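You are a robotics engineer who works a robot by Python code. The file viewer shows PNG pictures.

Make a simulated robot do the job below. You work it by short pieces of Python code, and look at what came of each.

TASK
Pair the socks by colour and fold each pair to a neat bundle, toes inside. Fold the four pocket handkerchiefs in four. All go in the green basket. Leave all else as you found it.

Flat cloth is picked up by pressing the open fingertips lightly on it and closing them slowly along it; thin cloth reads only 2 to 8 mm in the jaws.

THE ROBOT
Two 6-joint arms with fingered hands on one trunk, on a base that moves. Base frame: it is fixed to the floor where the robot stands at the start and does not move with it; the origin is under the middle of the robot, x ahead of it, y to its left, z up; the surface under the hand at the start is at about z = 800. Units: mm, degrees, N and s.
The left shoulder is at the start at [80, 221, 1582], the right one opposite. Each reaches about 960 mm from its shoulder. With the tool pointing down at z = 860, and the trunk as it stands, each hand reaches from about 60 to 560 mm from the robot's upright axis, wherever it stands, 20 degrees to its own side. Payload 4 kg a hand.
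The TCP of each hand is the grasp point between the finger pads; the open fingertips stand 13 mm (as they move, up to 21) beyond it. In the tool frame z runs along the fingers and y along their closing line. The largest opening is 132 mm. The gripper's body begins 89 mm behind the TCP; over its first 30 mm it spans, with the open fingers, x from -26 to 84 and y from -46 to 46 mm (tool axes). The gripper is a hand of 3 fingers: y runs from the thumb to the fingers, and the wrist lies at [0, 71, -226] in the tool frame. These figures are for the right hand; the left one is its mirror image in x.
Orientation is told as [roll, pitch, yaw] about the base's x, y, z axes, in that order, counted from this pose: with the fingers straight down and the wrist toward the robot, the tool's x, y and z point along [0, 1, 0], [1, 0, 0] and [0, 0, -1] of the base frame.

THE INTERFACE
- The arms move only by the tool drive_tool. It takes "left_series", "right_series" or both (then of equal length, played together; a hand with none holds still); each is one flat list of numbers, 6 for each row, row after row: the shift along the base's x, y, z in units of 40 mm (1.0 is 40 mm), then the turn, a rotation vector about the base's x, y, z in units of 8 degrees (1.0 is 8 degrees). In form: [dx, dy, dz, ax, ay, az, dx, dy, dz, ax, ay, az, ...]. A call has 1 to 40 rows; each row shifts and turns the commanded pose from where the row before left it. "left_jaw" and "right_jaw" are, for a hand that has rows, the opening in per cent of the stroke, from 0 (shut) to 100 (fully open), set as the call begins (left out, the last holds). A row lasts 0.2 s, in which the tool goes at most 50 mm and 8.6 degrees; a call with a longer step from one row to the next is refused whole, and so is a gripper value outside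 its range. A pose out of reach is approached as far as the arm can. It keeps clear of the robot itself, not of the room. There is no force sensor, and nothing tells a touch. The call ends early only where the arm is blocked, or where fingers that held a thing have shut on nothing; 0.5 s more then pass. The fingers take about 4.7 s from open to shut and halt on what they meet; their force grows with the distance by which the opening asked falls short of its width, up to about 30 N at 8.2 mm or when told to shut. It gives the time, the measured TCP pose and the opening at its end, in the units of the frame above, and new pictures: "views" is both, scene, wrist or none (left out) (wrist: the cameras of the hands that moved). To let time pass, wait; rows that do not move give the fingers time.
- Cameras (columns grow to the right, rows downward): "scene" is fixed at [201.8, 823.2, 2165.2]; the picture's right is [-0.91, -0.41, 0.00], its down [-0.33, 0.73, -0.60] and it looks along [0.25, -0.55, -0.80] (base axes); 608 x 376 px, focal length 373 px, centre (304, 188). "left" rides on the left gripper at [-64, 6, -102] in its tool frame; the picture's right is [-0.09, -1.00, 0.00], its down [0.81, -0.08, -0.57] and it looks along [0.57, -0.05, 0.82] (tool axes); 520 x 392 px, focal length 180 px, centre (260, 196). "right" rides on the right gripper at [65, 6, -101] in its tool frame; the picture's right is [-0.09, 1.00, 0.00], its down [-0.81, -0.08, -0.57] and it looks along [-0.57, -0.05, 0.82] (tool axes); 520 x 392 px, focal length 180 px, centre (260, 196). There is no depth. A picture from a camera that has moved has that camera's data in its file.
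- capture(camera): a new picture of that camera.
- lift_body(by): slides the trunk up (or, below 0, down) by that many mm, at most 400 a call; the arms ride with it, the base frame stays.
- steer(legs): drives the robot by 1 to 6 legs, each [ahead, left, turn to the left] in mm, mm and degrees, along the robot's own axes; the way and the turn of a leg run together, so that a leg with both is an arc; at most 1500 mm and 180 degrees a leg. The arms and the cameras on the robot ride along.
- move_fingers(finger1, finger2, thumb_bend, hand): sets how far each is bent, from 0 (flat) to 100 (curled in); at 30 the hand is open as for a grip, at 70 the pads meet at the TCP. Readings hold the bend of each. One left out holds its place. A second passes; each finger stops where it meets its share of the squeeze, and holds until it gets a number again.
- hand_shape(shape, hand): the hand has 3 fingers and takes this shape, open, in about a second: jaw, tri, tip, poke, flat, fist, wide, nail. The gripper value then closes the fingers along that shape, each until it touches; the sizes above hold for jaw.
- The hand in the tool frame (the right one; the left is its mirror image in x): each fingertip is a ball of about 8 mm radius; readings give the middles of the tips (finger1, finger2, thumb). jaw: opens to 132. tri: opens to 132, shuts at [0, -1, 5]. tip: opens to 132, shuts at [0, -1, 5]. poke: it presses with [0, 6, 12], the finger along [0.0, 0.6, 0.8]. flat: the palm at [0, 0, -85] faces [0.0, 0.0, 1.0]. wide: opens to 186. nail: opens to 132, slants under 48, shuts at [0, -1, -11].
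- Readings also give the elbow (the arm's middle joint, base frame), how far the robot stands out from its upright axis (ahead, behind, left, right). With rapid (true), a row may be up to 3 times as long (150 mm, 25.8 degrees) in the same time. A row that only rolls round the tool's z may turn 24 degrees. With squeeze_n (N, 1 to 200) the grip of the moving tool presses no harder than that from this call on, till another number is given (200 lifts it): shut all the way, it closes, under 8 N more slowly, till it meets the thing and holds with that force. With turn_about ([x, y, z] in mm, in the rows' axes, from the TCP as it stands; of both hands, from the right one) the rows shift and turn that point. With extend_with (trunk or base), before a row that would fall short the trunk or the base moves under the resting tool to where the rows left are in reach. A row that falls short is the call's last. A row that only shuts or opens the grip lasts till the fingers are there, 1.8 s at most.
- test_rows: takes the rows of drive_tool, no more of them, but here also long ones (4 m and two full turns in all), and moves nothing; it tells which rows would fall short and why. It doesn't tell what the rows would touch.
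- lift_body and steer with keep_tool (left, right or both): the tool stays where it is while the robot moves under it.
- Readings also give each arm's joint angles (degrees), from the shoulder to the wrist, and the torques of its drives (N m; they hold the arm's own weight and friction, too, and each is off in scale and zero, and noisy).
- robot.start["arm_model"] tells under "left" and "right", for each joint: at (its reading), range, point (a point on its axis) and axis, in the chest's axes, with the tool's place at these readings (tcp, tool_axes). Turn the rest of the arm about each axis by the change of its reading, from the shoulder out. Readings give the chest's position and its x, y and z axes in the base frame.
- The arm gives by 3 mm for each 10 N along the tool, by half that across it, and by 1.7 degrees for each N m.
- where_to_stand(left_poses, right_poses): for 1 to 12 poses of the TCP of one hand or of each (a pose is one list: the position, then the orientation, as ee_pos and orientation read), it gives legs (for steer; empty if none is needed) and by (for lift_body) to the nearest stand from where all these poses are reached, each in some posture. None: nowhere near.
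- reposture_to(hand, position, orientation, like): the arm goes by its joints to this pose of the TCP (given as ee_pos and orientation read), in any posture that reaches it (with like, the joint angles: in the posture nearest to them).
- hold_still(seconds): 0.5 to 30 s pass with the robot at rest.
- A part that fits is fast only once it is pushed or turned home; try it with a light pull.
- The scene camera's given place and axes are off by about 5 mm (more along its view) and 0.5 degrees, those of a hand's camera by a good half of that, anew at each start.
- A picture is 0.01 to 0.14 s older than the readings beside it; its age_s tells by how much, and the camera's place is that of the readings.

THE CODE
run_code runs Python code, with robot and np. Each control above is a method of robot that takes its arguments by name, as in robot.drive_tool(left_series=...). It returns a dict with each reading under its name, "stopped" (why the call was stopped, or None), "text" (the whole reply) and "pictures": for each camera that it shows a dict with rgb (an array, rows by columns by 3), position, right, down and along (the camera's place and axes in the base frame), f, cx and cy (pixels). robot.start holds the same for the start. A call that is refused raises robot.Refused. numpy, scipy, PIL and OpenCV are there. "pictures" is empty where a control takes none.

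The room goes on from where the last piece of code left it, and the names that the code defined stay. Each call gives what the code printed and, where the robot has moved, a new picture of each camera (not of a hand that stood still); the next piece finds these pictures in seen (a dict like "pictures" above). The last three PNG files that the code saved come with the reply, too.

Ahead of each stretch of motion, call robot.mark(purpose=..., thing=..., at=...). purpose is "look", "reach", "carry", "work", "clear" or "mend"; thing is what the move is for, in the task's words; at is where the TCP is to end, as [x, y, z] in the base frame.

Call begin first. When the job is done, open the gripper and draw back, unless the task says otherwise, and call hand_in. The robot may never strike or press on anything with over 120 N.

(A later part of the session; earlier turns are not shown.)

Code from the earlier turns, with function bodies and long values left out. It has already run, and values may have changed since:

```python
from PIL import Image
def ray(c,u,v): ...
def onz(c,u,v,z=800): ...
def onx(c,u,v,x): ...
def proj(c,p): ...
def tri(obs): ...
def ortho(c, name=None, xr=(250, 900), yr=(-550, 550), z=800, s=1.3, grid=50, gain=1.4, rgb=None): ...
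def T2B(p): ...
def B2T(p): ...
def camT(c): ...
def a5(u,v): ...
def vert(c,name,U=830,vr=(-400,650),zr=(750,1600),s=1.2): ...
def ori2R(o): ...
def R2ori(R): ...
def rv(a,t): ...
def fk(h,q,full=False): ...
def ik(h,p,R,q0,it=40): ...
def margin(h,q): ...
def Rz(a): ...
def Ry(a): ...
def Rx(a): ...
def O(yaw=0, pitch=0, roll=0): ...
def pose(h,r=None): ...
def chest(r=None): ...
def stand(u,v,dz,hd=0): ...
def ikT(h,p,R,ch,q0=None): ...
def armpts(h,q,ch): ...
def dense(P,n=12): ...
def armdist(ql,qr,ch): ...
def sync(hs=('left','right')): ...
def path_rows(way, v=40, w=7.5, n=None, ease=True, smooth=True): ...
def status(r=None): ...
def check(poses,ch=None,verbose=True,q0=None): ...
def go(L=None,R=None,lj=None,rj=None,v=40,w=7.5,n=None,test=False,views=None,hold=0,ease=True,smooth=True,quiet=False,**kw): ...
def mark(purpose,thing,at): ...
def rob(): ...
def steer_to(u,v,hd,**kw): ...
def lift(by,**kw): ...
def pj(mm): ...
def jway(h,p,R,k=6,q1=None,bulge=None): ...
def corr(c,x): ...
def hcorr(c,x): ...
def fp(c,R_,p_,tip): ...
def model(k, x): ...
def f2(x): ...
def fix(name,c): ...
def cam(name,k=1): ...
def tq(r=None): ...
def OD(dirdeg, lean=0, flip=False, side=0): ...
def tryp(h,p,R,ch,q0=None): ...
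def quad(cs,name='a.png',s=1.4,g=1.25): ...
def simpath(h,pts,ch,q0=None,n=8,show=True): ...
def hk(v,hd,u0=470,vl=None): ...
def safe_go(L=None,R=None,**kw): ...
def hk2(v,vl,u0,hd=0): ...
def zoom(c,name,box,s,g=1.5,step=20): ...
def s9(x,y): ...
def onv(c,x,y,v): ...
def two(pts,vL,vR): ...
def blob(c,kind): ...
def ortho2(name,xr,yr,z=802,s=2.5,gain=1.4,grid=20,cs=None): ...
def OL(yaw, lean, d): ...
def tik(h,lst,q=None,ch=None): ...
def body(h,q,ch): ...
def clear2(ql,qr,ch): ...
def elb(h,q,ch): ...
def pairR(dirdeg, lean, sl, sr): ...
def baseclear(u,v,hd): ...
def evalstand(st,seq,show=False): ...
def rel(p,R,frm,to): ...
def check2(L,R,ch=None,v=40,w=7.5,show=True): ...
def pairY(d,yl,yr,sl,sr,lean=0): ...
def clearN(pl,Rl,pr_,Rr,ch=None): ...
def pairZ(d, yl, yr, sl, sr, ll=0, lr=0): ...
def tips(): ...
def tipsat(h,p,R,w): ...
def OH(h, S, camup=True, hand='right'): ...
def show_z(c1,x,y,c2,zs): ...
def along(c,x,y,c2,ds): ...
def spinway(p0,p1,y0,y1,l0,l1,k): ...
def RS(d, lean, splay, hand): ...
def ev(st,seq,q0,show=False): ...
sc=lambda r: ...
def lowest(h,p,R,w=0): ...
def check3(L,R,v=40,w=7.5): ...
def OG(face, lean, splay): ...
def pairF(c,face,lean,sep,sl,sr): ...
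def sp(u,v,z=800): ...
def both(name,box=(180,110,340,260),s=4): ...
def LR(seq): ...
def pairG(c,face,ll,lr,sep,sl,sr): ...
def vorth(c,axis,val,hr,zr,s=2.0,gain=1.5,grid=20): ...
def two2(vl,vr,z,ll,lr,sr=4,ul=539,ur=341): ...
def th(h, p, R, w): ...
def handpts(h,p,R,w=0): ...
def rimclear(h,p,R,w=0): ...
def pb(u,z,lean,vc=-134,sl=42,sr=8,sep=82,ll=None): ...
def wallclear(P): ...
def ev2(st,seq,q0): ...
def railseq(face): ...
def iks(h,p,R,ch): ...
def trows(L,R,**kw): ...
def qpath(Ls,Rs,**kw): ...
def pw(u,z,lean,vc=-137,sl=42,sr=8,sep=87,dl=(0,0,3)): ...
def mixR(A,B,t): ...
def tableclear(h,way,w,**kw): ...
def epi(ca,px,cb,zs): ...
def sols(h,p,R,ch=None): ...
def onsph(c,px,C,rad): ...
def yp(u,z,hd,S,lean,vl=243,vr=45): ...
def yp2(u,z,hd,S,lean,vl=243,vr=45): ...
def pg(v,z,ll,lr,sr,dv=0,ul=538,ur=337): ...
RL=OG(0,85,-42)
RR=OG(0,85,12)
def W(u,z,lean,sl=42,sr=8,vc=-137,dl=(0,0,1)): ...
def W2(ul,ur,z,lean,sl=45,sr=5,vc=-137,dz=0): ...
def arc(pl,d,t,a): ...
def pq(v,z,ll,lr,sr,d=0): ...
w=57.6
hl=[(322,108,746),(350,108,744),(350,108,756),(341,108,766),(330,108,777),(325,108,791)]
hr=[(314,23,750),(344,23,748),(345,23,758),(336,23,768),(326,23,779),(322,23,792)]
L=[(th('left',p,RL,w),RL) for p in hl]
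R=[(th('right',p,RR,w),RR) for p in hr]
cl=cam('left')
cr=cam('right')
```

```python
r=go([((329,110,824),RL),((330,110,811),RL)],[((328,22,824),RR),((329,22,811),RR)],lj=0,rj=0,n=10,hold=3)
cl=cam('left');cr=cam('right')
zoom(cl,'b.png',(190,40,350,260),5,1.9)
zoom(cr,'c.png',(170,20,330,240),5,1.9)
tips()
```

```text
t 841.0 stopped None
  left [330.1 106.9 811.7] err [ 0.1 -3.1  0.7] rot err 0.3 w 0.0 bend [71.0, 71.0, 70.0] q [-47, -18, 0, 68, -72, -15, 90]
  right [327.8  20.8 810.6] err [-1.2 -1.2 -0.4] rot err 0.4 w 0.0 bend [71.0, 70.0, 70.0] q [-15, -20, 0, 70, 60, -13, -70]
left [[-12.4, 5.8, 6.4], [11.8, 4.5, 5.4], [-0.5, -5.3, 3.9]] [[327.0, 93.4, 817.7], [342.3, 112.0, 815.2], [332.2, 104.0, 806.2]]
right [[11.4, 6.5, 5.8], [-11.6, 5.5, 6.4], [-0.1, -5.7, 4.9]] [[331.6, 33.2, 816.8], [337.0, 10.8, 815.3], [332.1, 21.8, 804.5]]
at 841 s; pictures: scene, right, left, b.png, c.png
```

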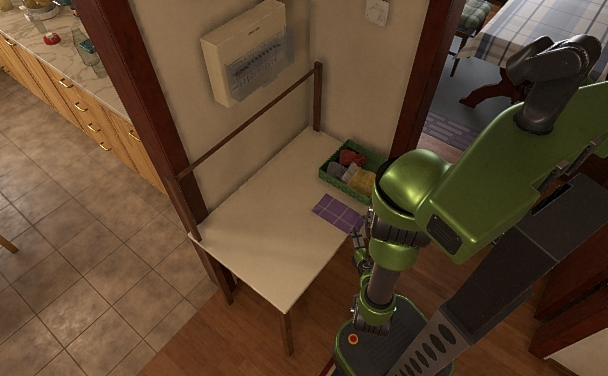

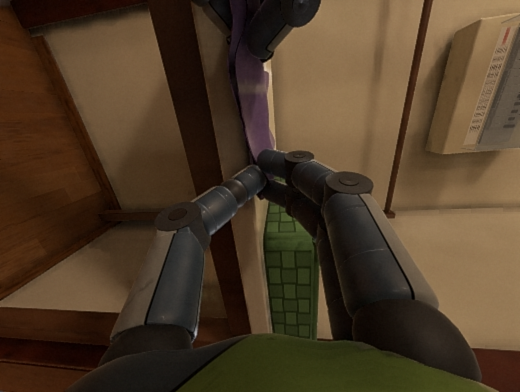

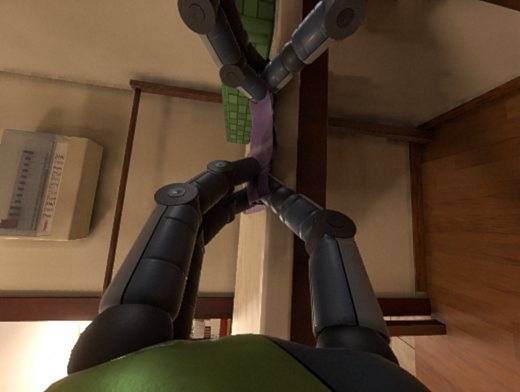

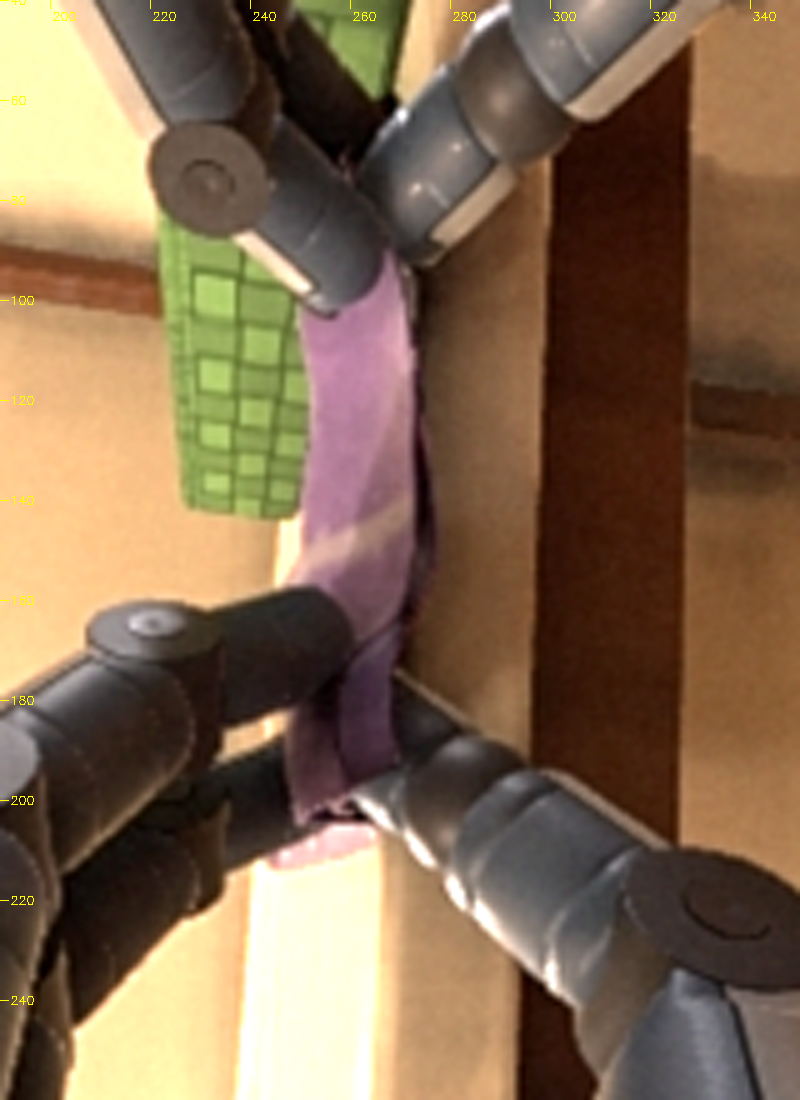

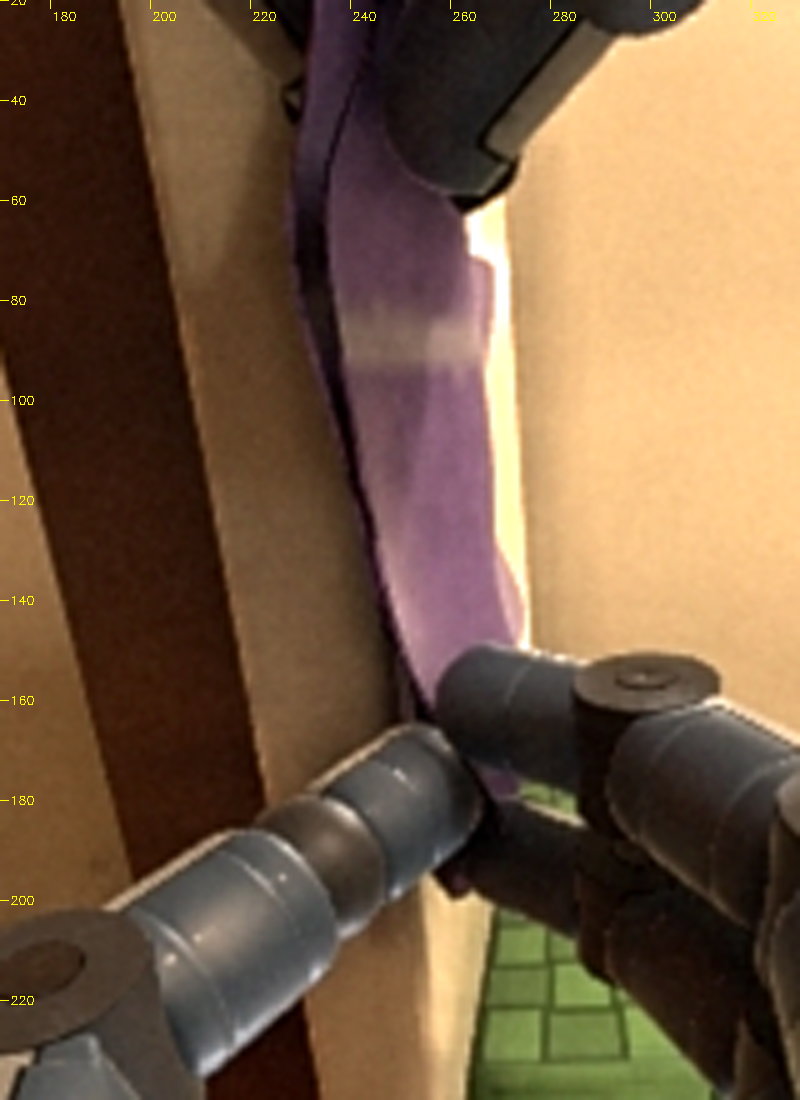

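```python
cr=cam('right',4);cl=cam('left',4)
zoom(cr,'c.png',(225,135,300,215),14,3.2,10)
zoom(cl,'b.png',(235,50,300,125),14,2.8,10)
print(tri([(cl,272,140),(cr,238,88)]))
```

```text
(array([323.49066743,  74.20157594, 803.3023018 ]), [np.float64(1.1044456568942862), np.float64(1.104445656894359)])
at 841 s; pictures: c.png, b.png
```

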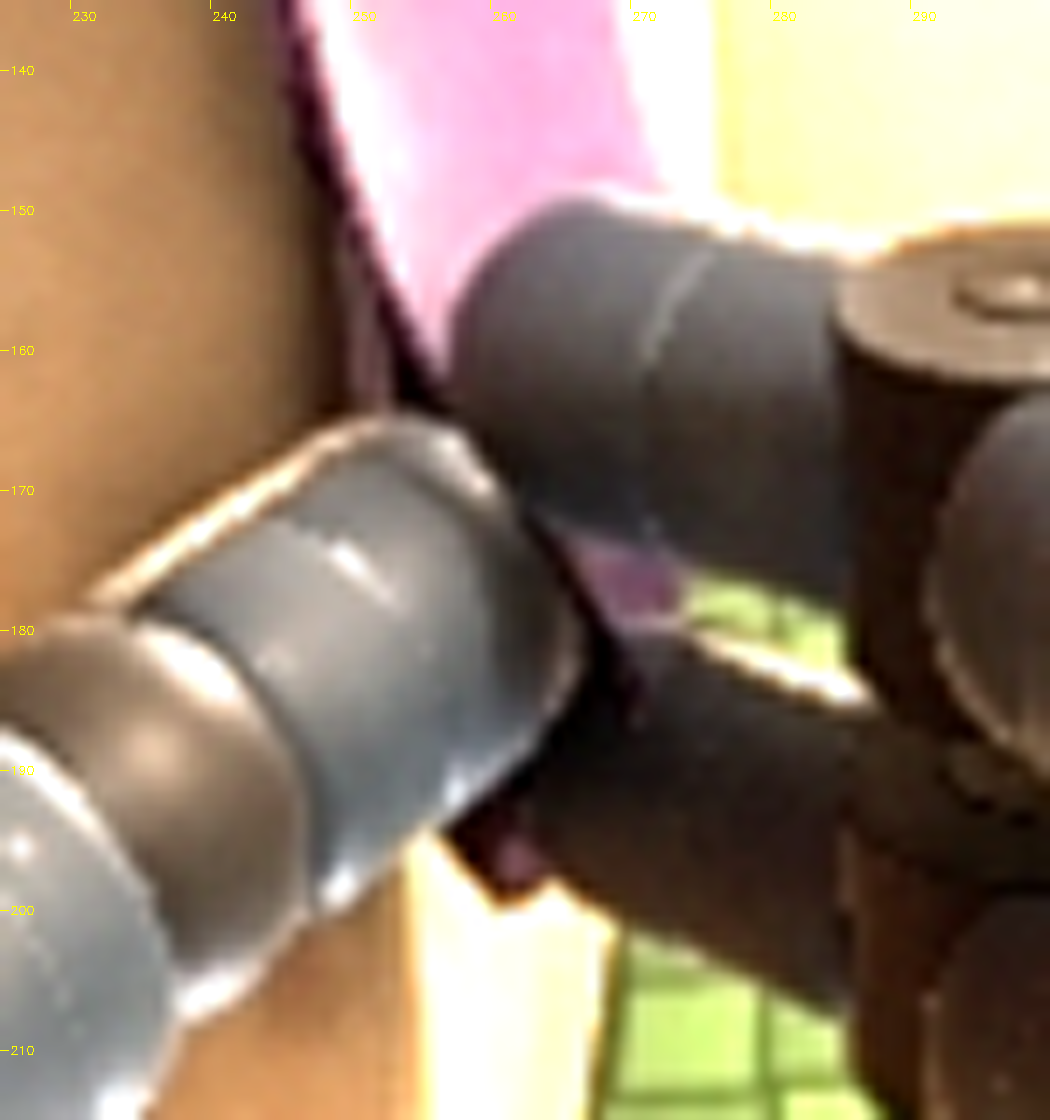

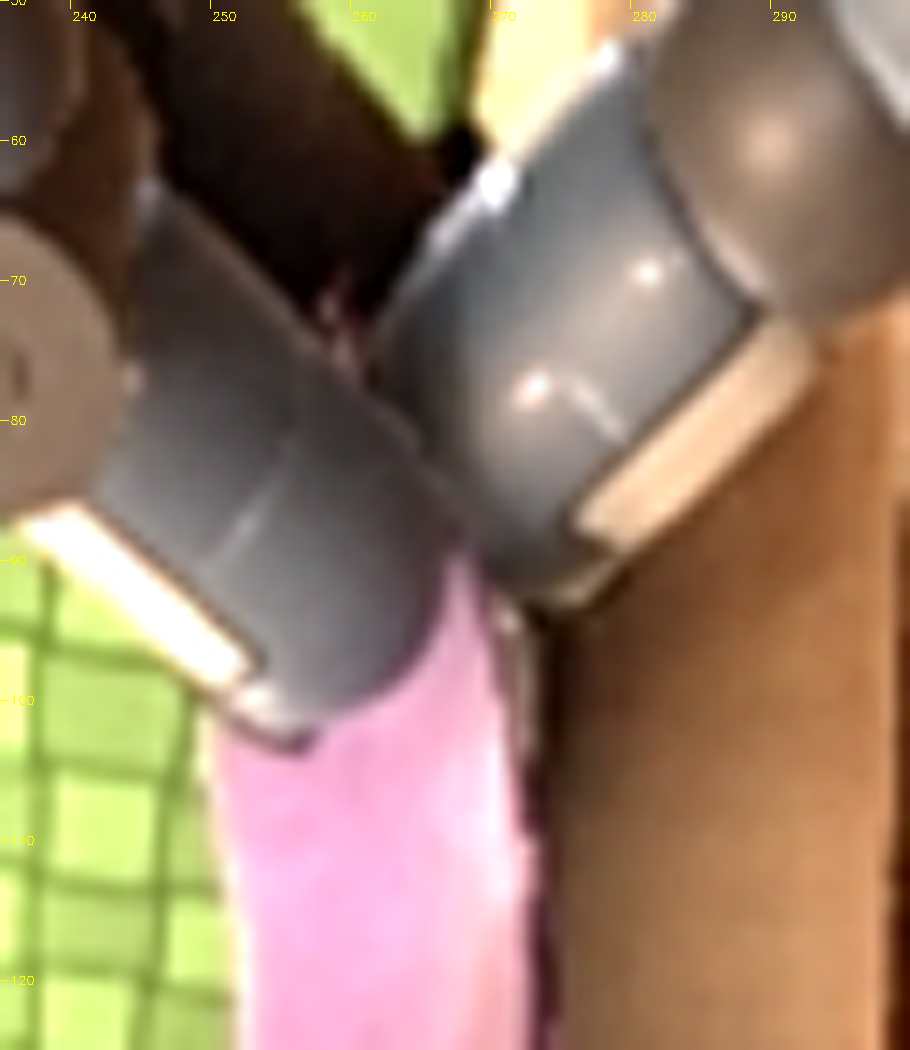

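```python
mark('mend','purple handkerchief',(315,22,812))
r=go([((316,110,812),RL)],[((315,22,812),RR)],n=3,hold=1)
cl=cam('left');cr=cam('right')
zoom(cl,'b.png',(190,40,350,260),5,1.9)
zoom(cr,'c.png',(170,20,330,240),5,1.9)
```

```text
t 842.1 stopped None
  left [316.8 107.1 812.1] err [ 0.8 -2.9  0.1] rot err 0.3 w 0.0 bend [71.0, 71.0, 70.0] q [-52, -19, 0, 68, -73, -18, 94]
  right [314.6  20.8 811.6] err [-0.4 -1.2 -0.4] rot err 0.5 w 0.0 bend [71.0, 70.0, 70.0] q [-15, -22, 0, 72, 62, -13, -72]
at 842 s; pictures: scene, right, left, b.png, c.png
```

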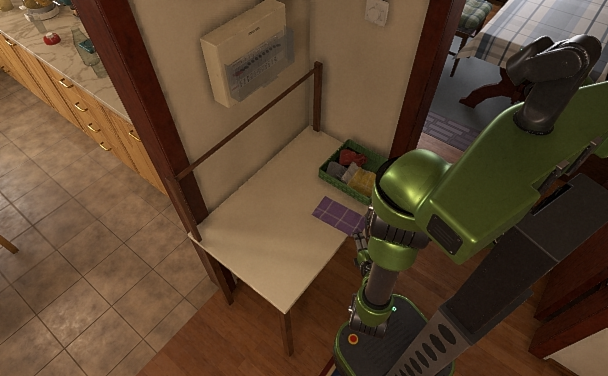

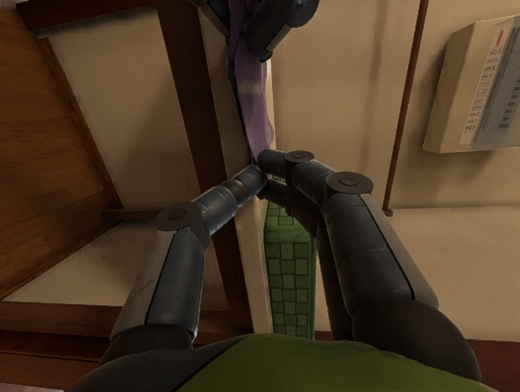

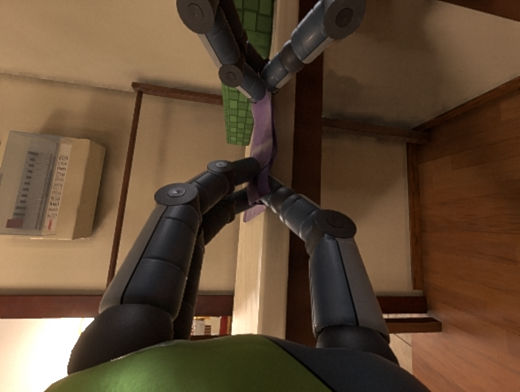

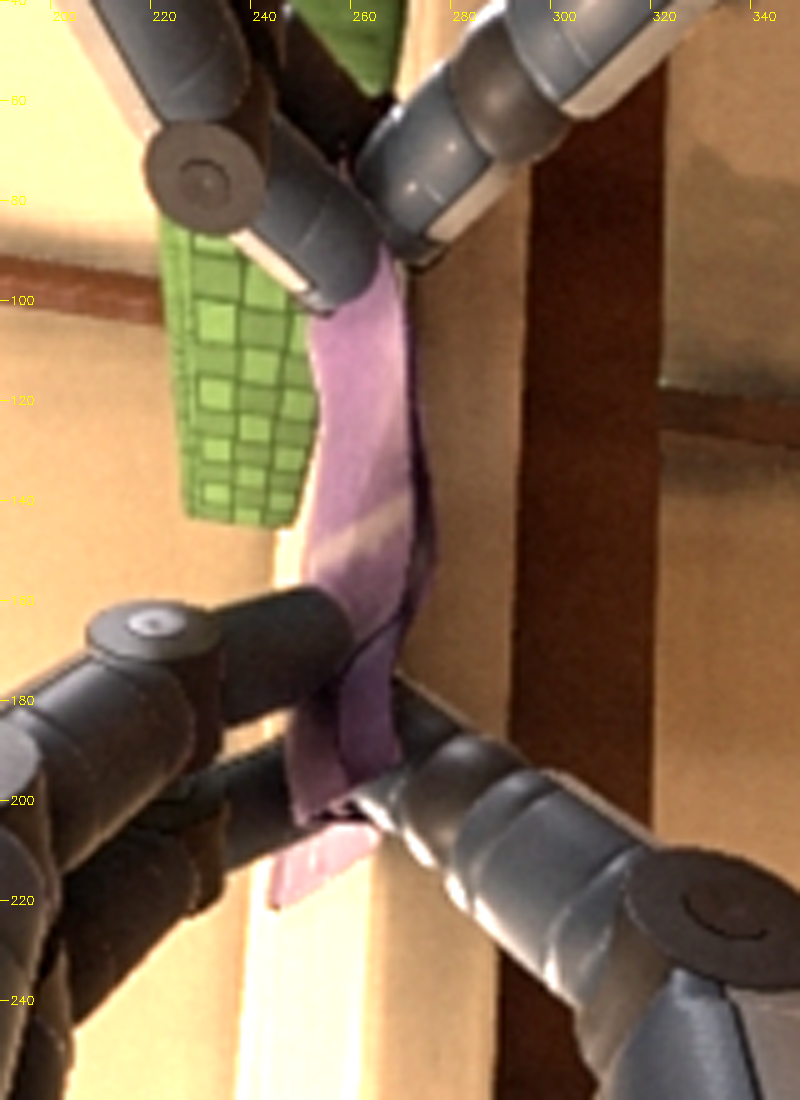

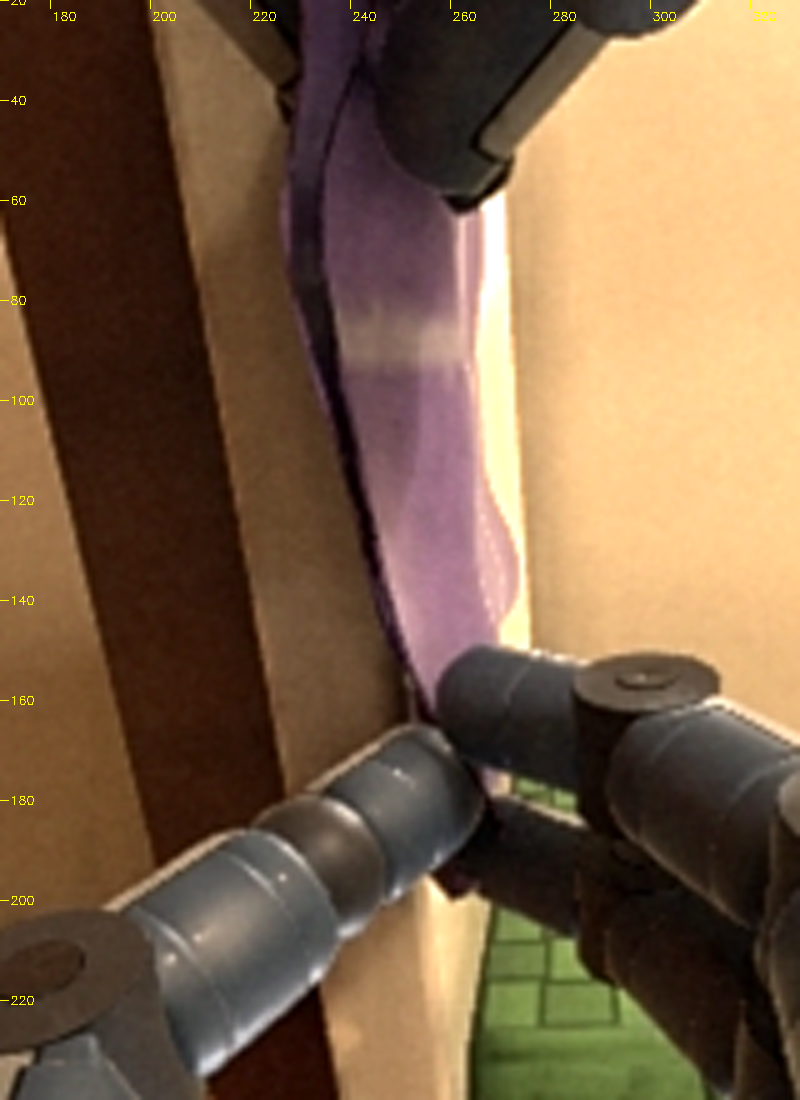

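```python
sep=85
way=[pw(328,860,82,65,42,11,sep,(2,0,-1)),pw(352,950,74,60,42,9,sep,(1,0,-4)),pw(375,1045,68,48,42,8,sep,(0,0,-6))]
L=[w_[0] for w_ in way];R=[w_[1] for w_ in way]
mark('carry','purple handkerchief',(372,-96,1115))
r=safe_go(L[:2],R[:2],v=22,hold=0)
cl=cam('left');cr=cam('right')
Image.fromarray(np.concatenate([np.clip(cl['rgb']*1.5,0,255).astype(np.uint8),np.clip(cr['rgb']*1.5,0,255).astype(np.uint8)],1)).resize((1820,686),Image.LANCZOS).save('a.png')
zoom(cr,'c.png',(190,100,320,230),8,2.4,10)
```

```text
t 844.3 stopped None
  left [352.   99.2 945.5] err [-1.  -3.3 -0.5] rot err 0.3 w 0.0 bend [71.0, 71.0, 70.0] q [-36, -28, 0, 107, 0, -38, 18]
  right [351.4  15.2 949.5] err [-0.6 -2.3 -0.5] rot err 0.0 w 0.0 bend [71.0, 70.0, 70.0] q [-18, -28, 0, 110, 8, -48, -11]
at 844 s; pictures: scene, right, left, a.png, c.png
```

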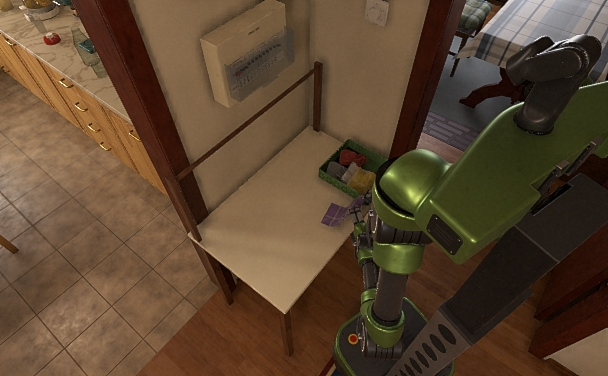

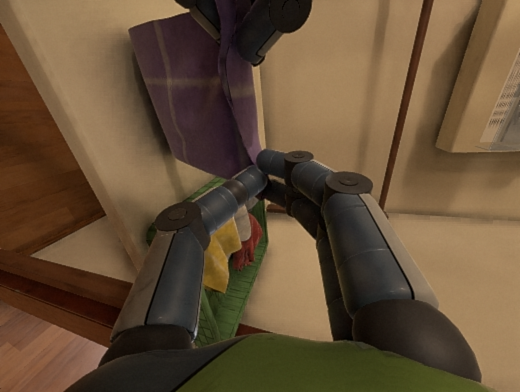

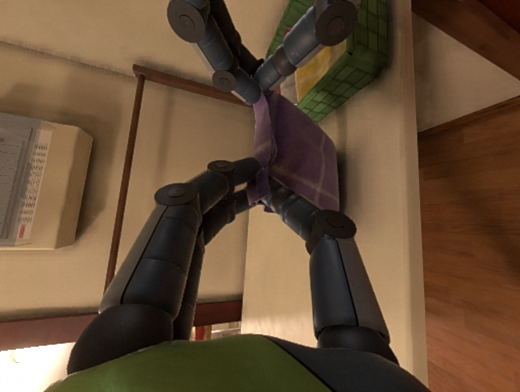

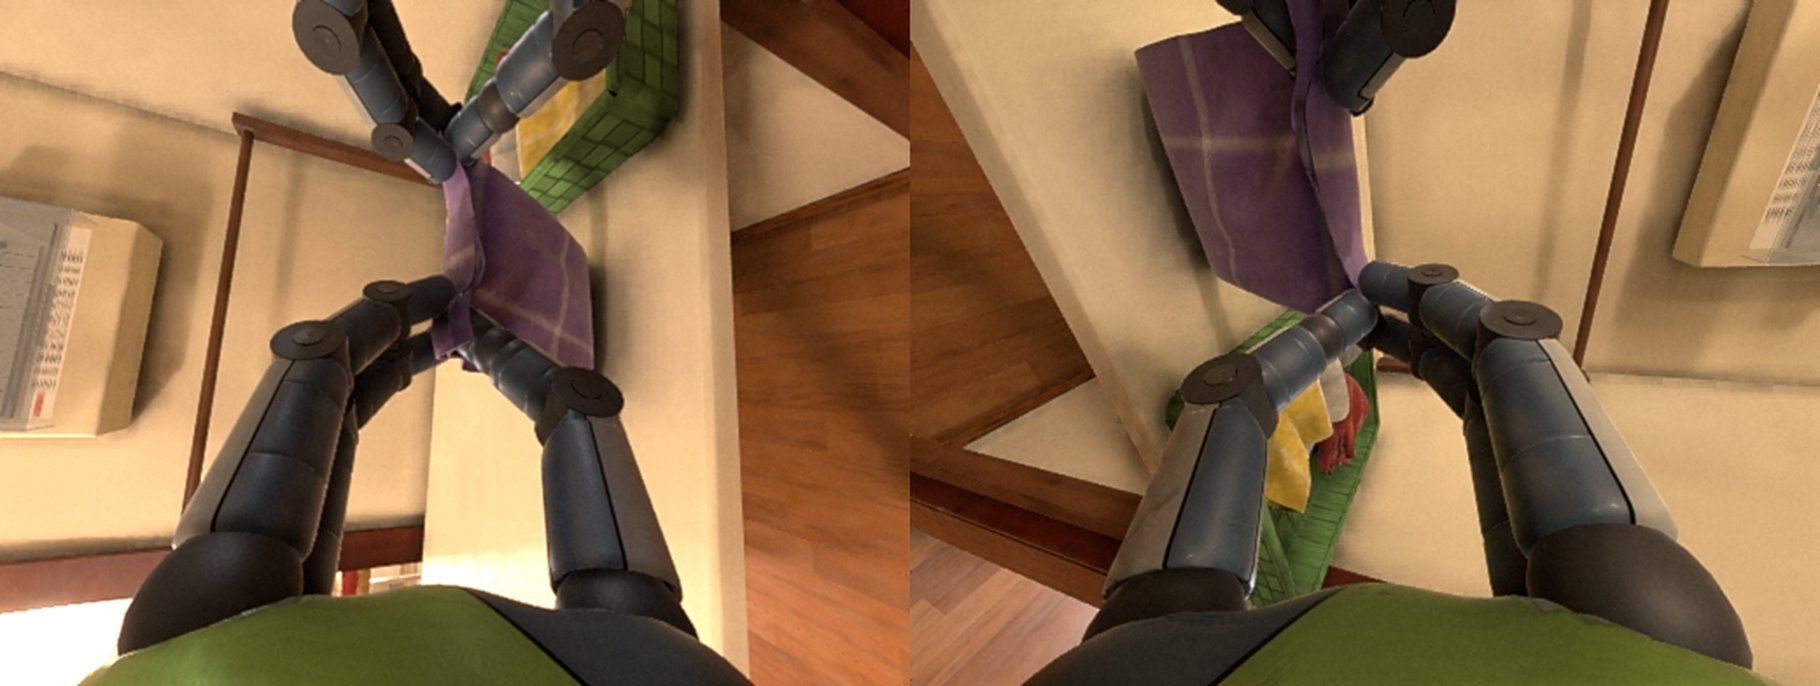

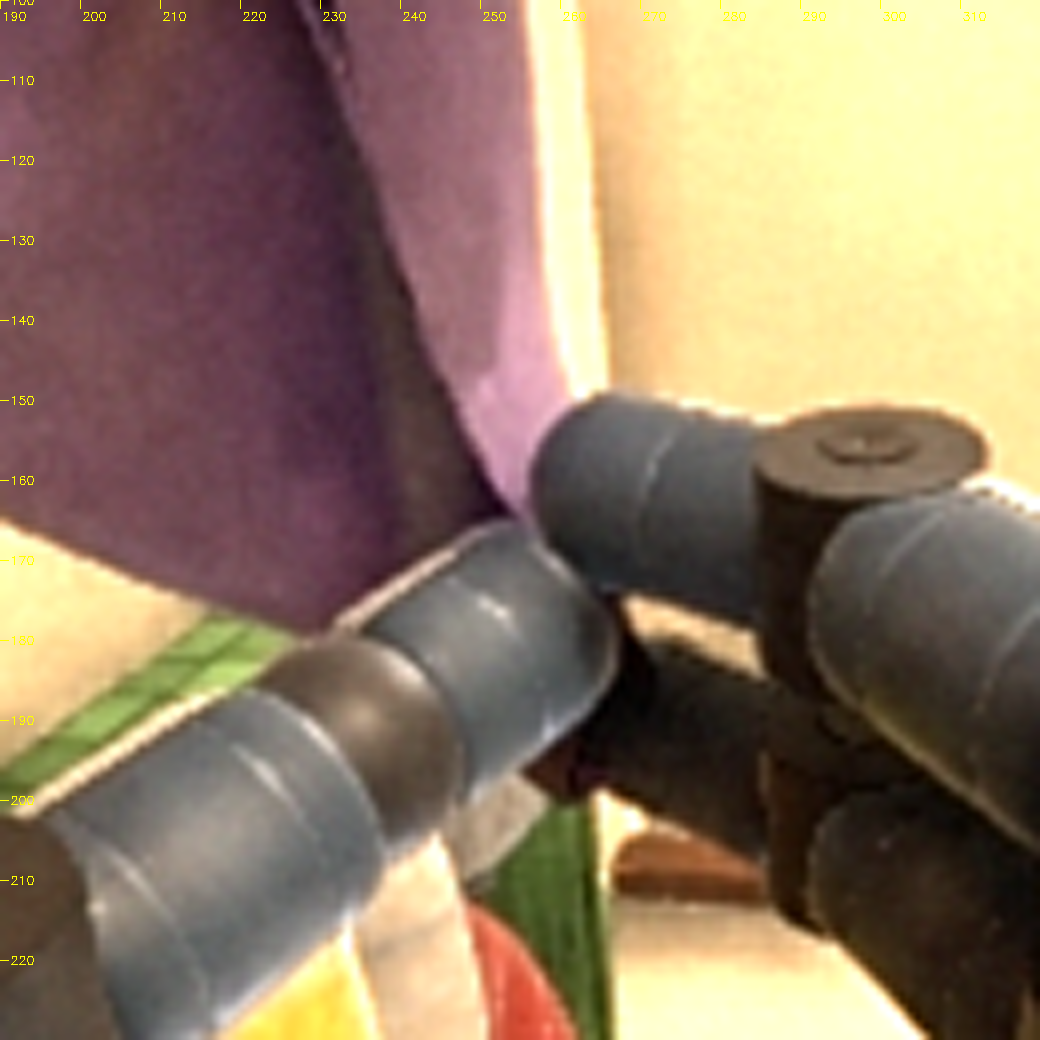

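```python
way=[pw(375,1045,69,48,42,8,sep,(0,0,-6)),pw(385,1112,70,-15,42,8,sep,(0,0,-6)),pw(378,1118,70,-95,42,8,sep,(0,0,-6)),pw(372,1115,68,-137,42,8,sep,(0,0,-6))]
L=[w_[0] for w_ in way];R=[w_[1] for w_ in way]
r=safe_go(L,R,v=24,hold=4)
cl=cam('left');cr=cam('right');cs=cam('scene')
zoom(cl,'b.png',(240,60,460,280),5,1.9)
zoom(cr,'c.png',(40,20,300,280),4,1.9)
Image.fromarray(np.concatenate([vorth(cl,'u',395,(-240,-40),(840,1140),s=3),vorth(cr,'u',395,(-240,-40),(840,1140),s=3)],1)).save('a.png')
```

```text
t 848.3 stopped None
  left [ 371.7  -97.9 1107.9] err [-0.3 -3.4 -1.1] rot err 0.4 w 0.0 bend [71.0, 71.0, 70.0] q [-50, 0, 0, 113, -5, -77, 32]
  right [ 371.4 -181.3 1114.7] err [-0.6 -1.8 -0.3] rot err 0.1 w 0.0 bend [71.0, 70.0, 70.0] q [22, -10, 0, 128, 22, -99, -40]
at 849 s; pictures: scene, right, left, b.png, c.png, a.png
```

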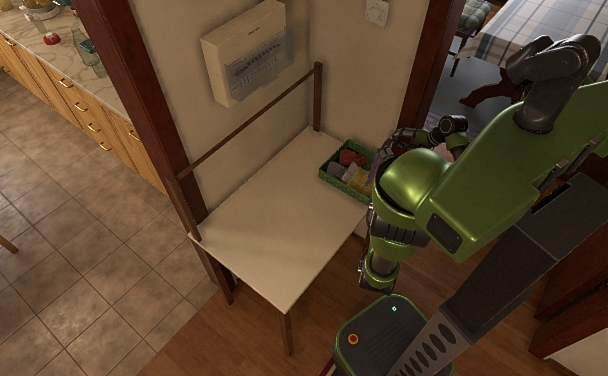

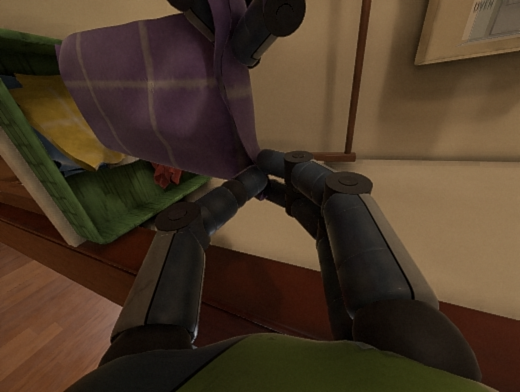

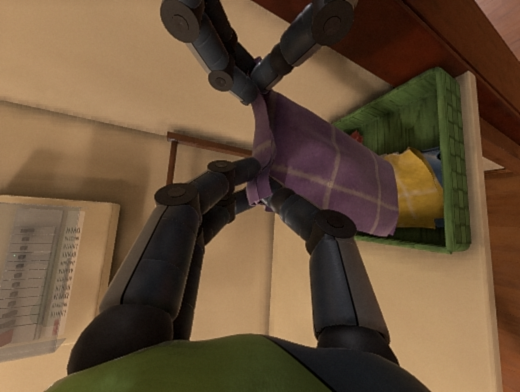

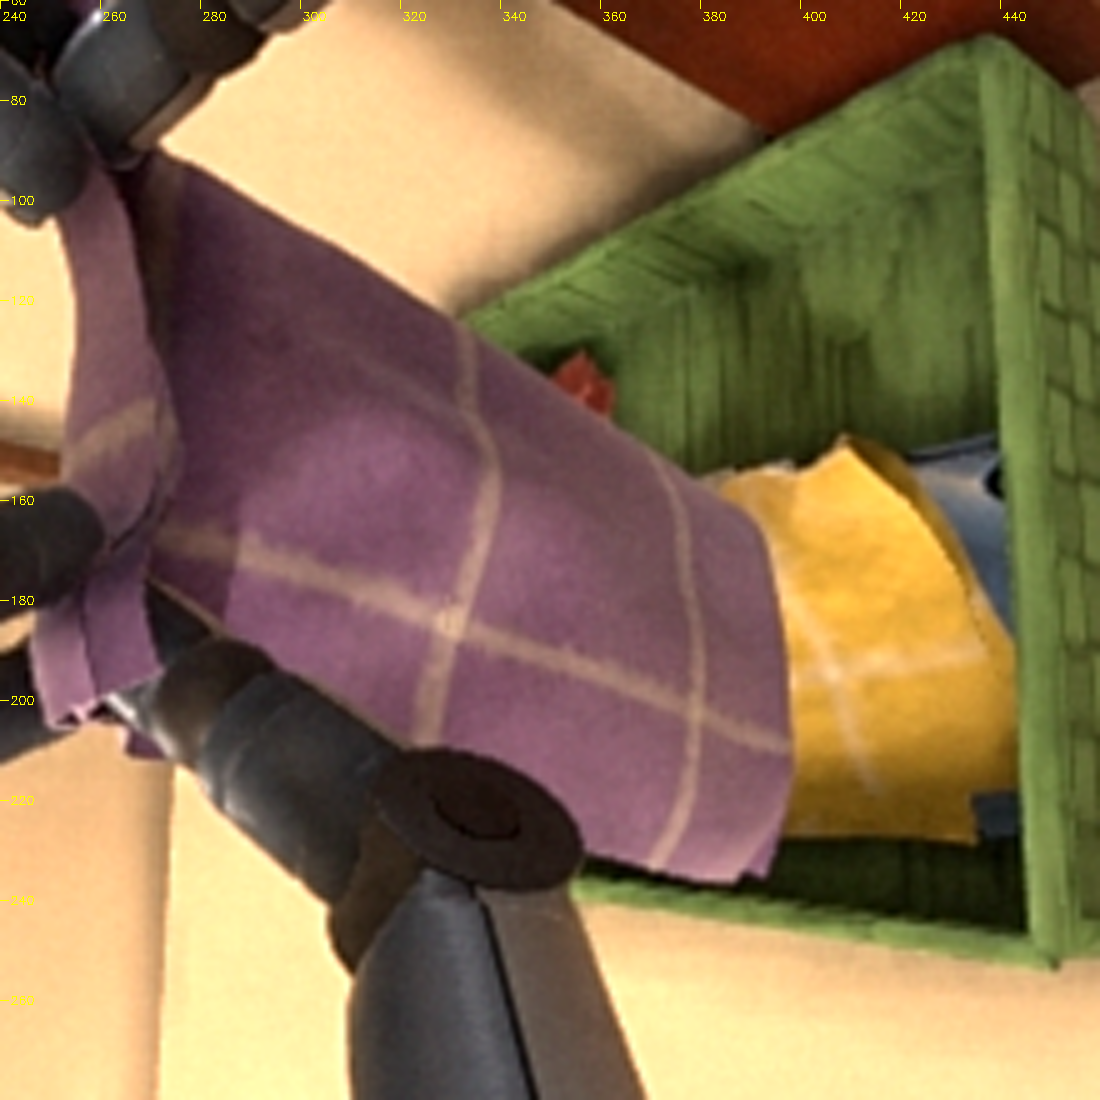

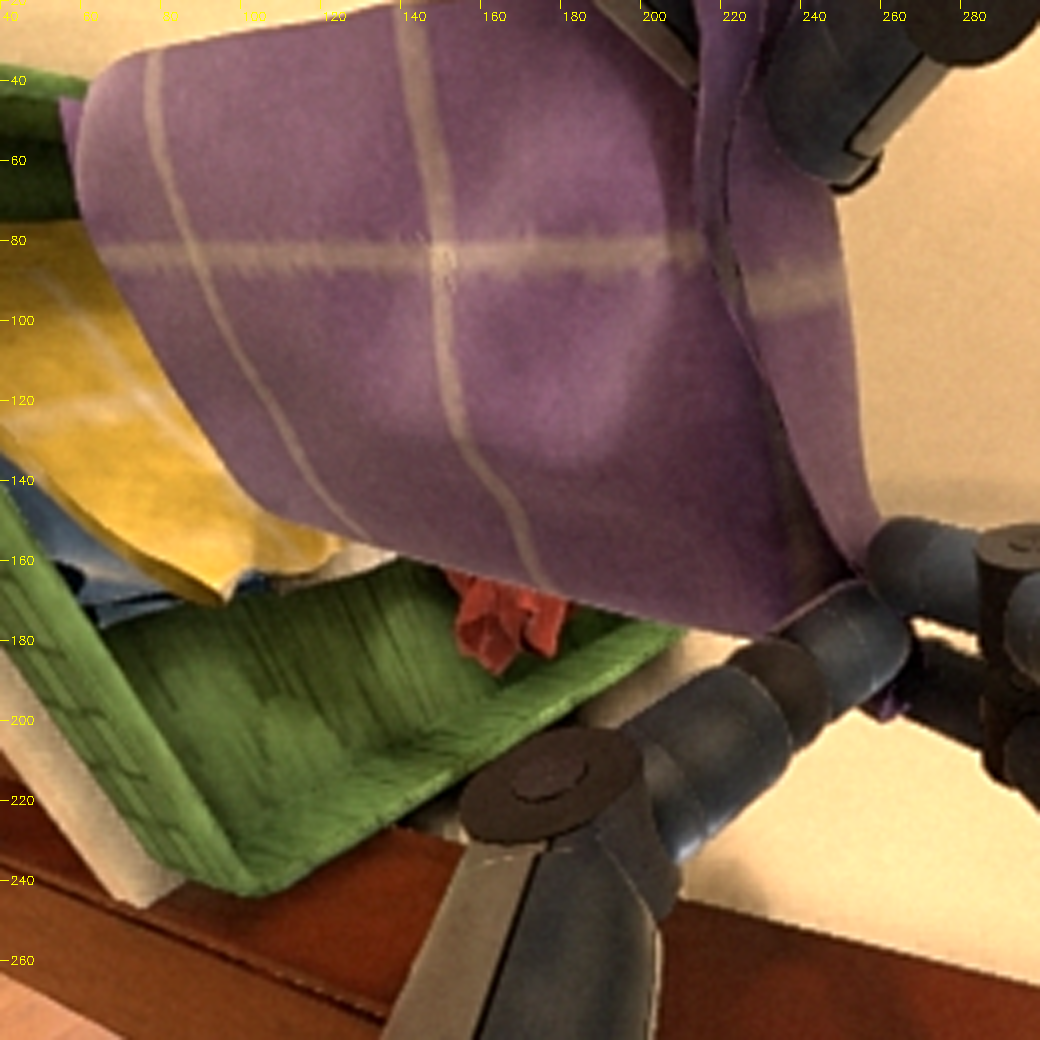

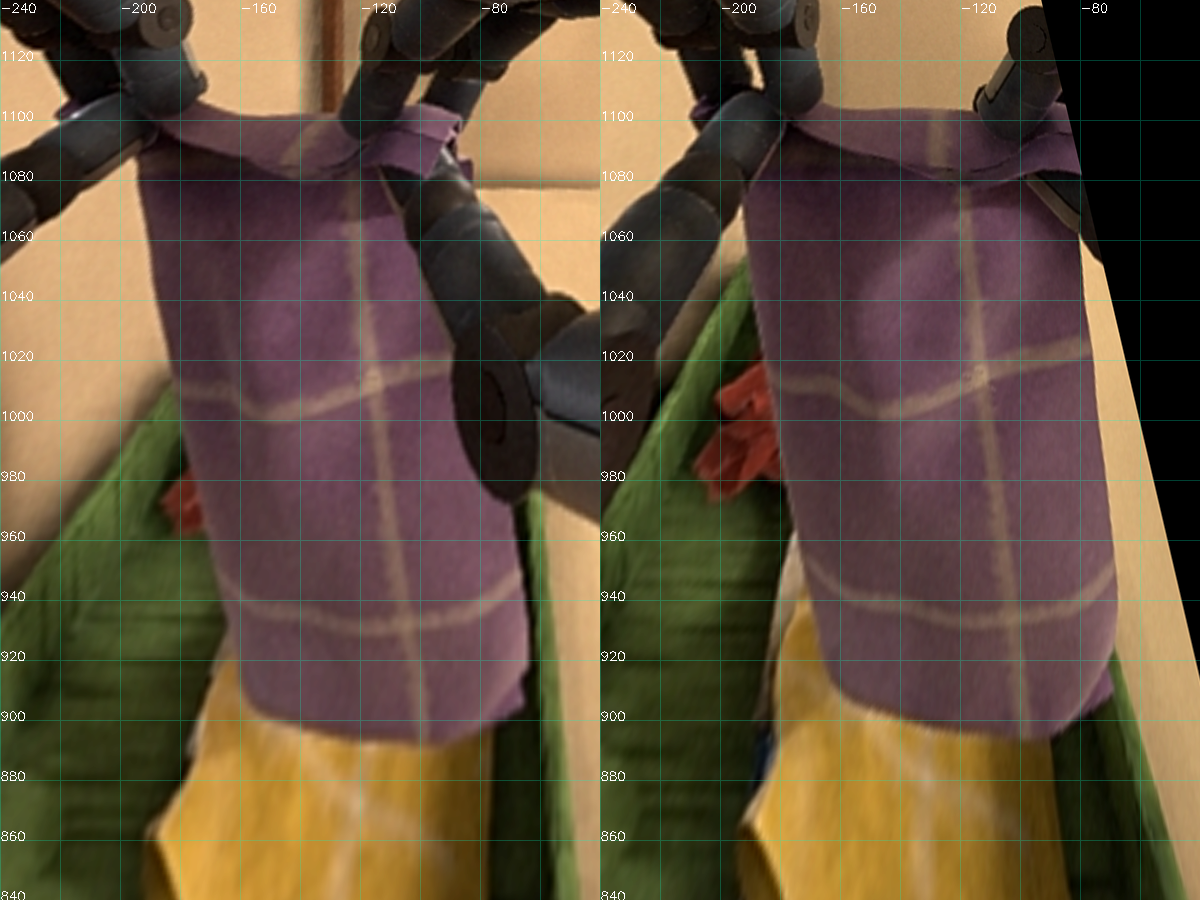

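```python
print('end line',tri([(cl,398,209),(cr,65,84)]))
print('end left',tri([(cl,393.5,235.5),(cr,54.5,44.5)]))
print('cross38',tri([(cl,379,202),(cr,89,84.5)]))
print('cross mid',tri([(cl,330,184),(cr,150.5,85)]))
print('38 tube',tri([(cl,370,150),(cr,132,154)]))
print('y cross',tri([(cl,407,194),(cr,75,120)]))
print('y tube corner',tri([(cl,408.5,147),(cr,96,171)]))
print('y line end',tri([(cl,436,190),(cr,40,125)]))
```

```text
end line (array([394.21510626, -98.79108576, 894.85273596]), [np.float64(0.6210178503530401), np.float64(0.6210178503530812)])
end left (array([404.563385  , -63.75615565, 887.85830133]), [np.float64(1.077712694457287), np.float64(1.0777126944571778)])
cross38 (array([ 393.80366892, -104.14413129,  934.90938243]), [np.float64(0.7707370476430865), np.float64(0.7707370476430919)])
cross mid (array([ 391.53218583, -114.64565077, 1017.5546218 ]), [np.float64(0.9364446800348369), np.float64(0.9364446800349134)])
38 tube (array([ 408.49434305, -175.10152457,  929.85570285]), [np.float64(1.2747336766566544), np.float64(1.2747336766564812)])
y cross (array([ 425.35454358, -131.02277273,  808.13593848]), [np.float64(0.43450588118573635), np.float64(0.43450588118557665)])
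y tube corner (array([ 405.06525896, -198.9350832 ,  841.11794997]), [np.float64(0.030703640015750013), np.float64(0.03070364001560066)])
y line end (array([ 386.28331058, -133.01301618,  812.70981763]), [np.float64(0.4113956508461191), np.float64(0.41139565084609225)])
at 849 s; pictures: none, as the robot has not moved
```

```python
def W(u,z,lean,sl=42,sr=8,vc=-136,d=14,du=0): return pw(u,z+d/2,lean,vc,sl,sr,85,(du,0,-d))
mark('work','purple handkerchief',(549,-94,920))
w_=W(368,1052,66)
r=safe_go([w_[0]],[w_[1]],v=20,hold=3)
cl=cam('left');cr=cam('right')
zoom(cl,'b.png',(280,80,480,280),5,1.9)
zoom(cr,'c.png',(20,20,240,240),5,1.9)
Image.fromarray(np.concatenate([vorth(cl,'u',393,(-240,-40),(790,1080),s=3),vorth(cr,'u',393,(-240,-40),(790,1080),s=3)],1)).save('a.png')
```

```text
t 850.2 stopped None
  left [ 368.   -96.6 1044.2] err [ 0.  -3.1 -0.8] rot err 0.3 w 0.0 bend [71.0, 71.0, 70.0] q [-50, -2, 0, 105, -3, -67, 34]
  right [ 367.7 -179.7 1058.6] err [-0.3 -1.2 -0.4] rot err 0.3 w 0.0 bend [71.0, 70.0, 70.0] q [22, -12, 0, 122, 21, -92, -43]
at 850 s; pictures: scene, right, left, b.png, c.png, a.png
```

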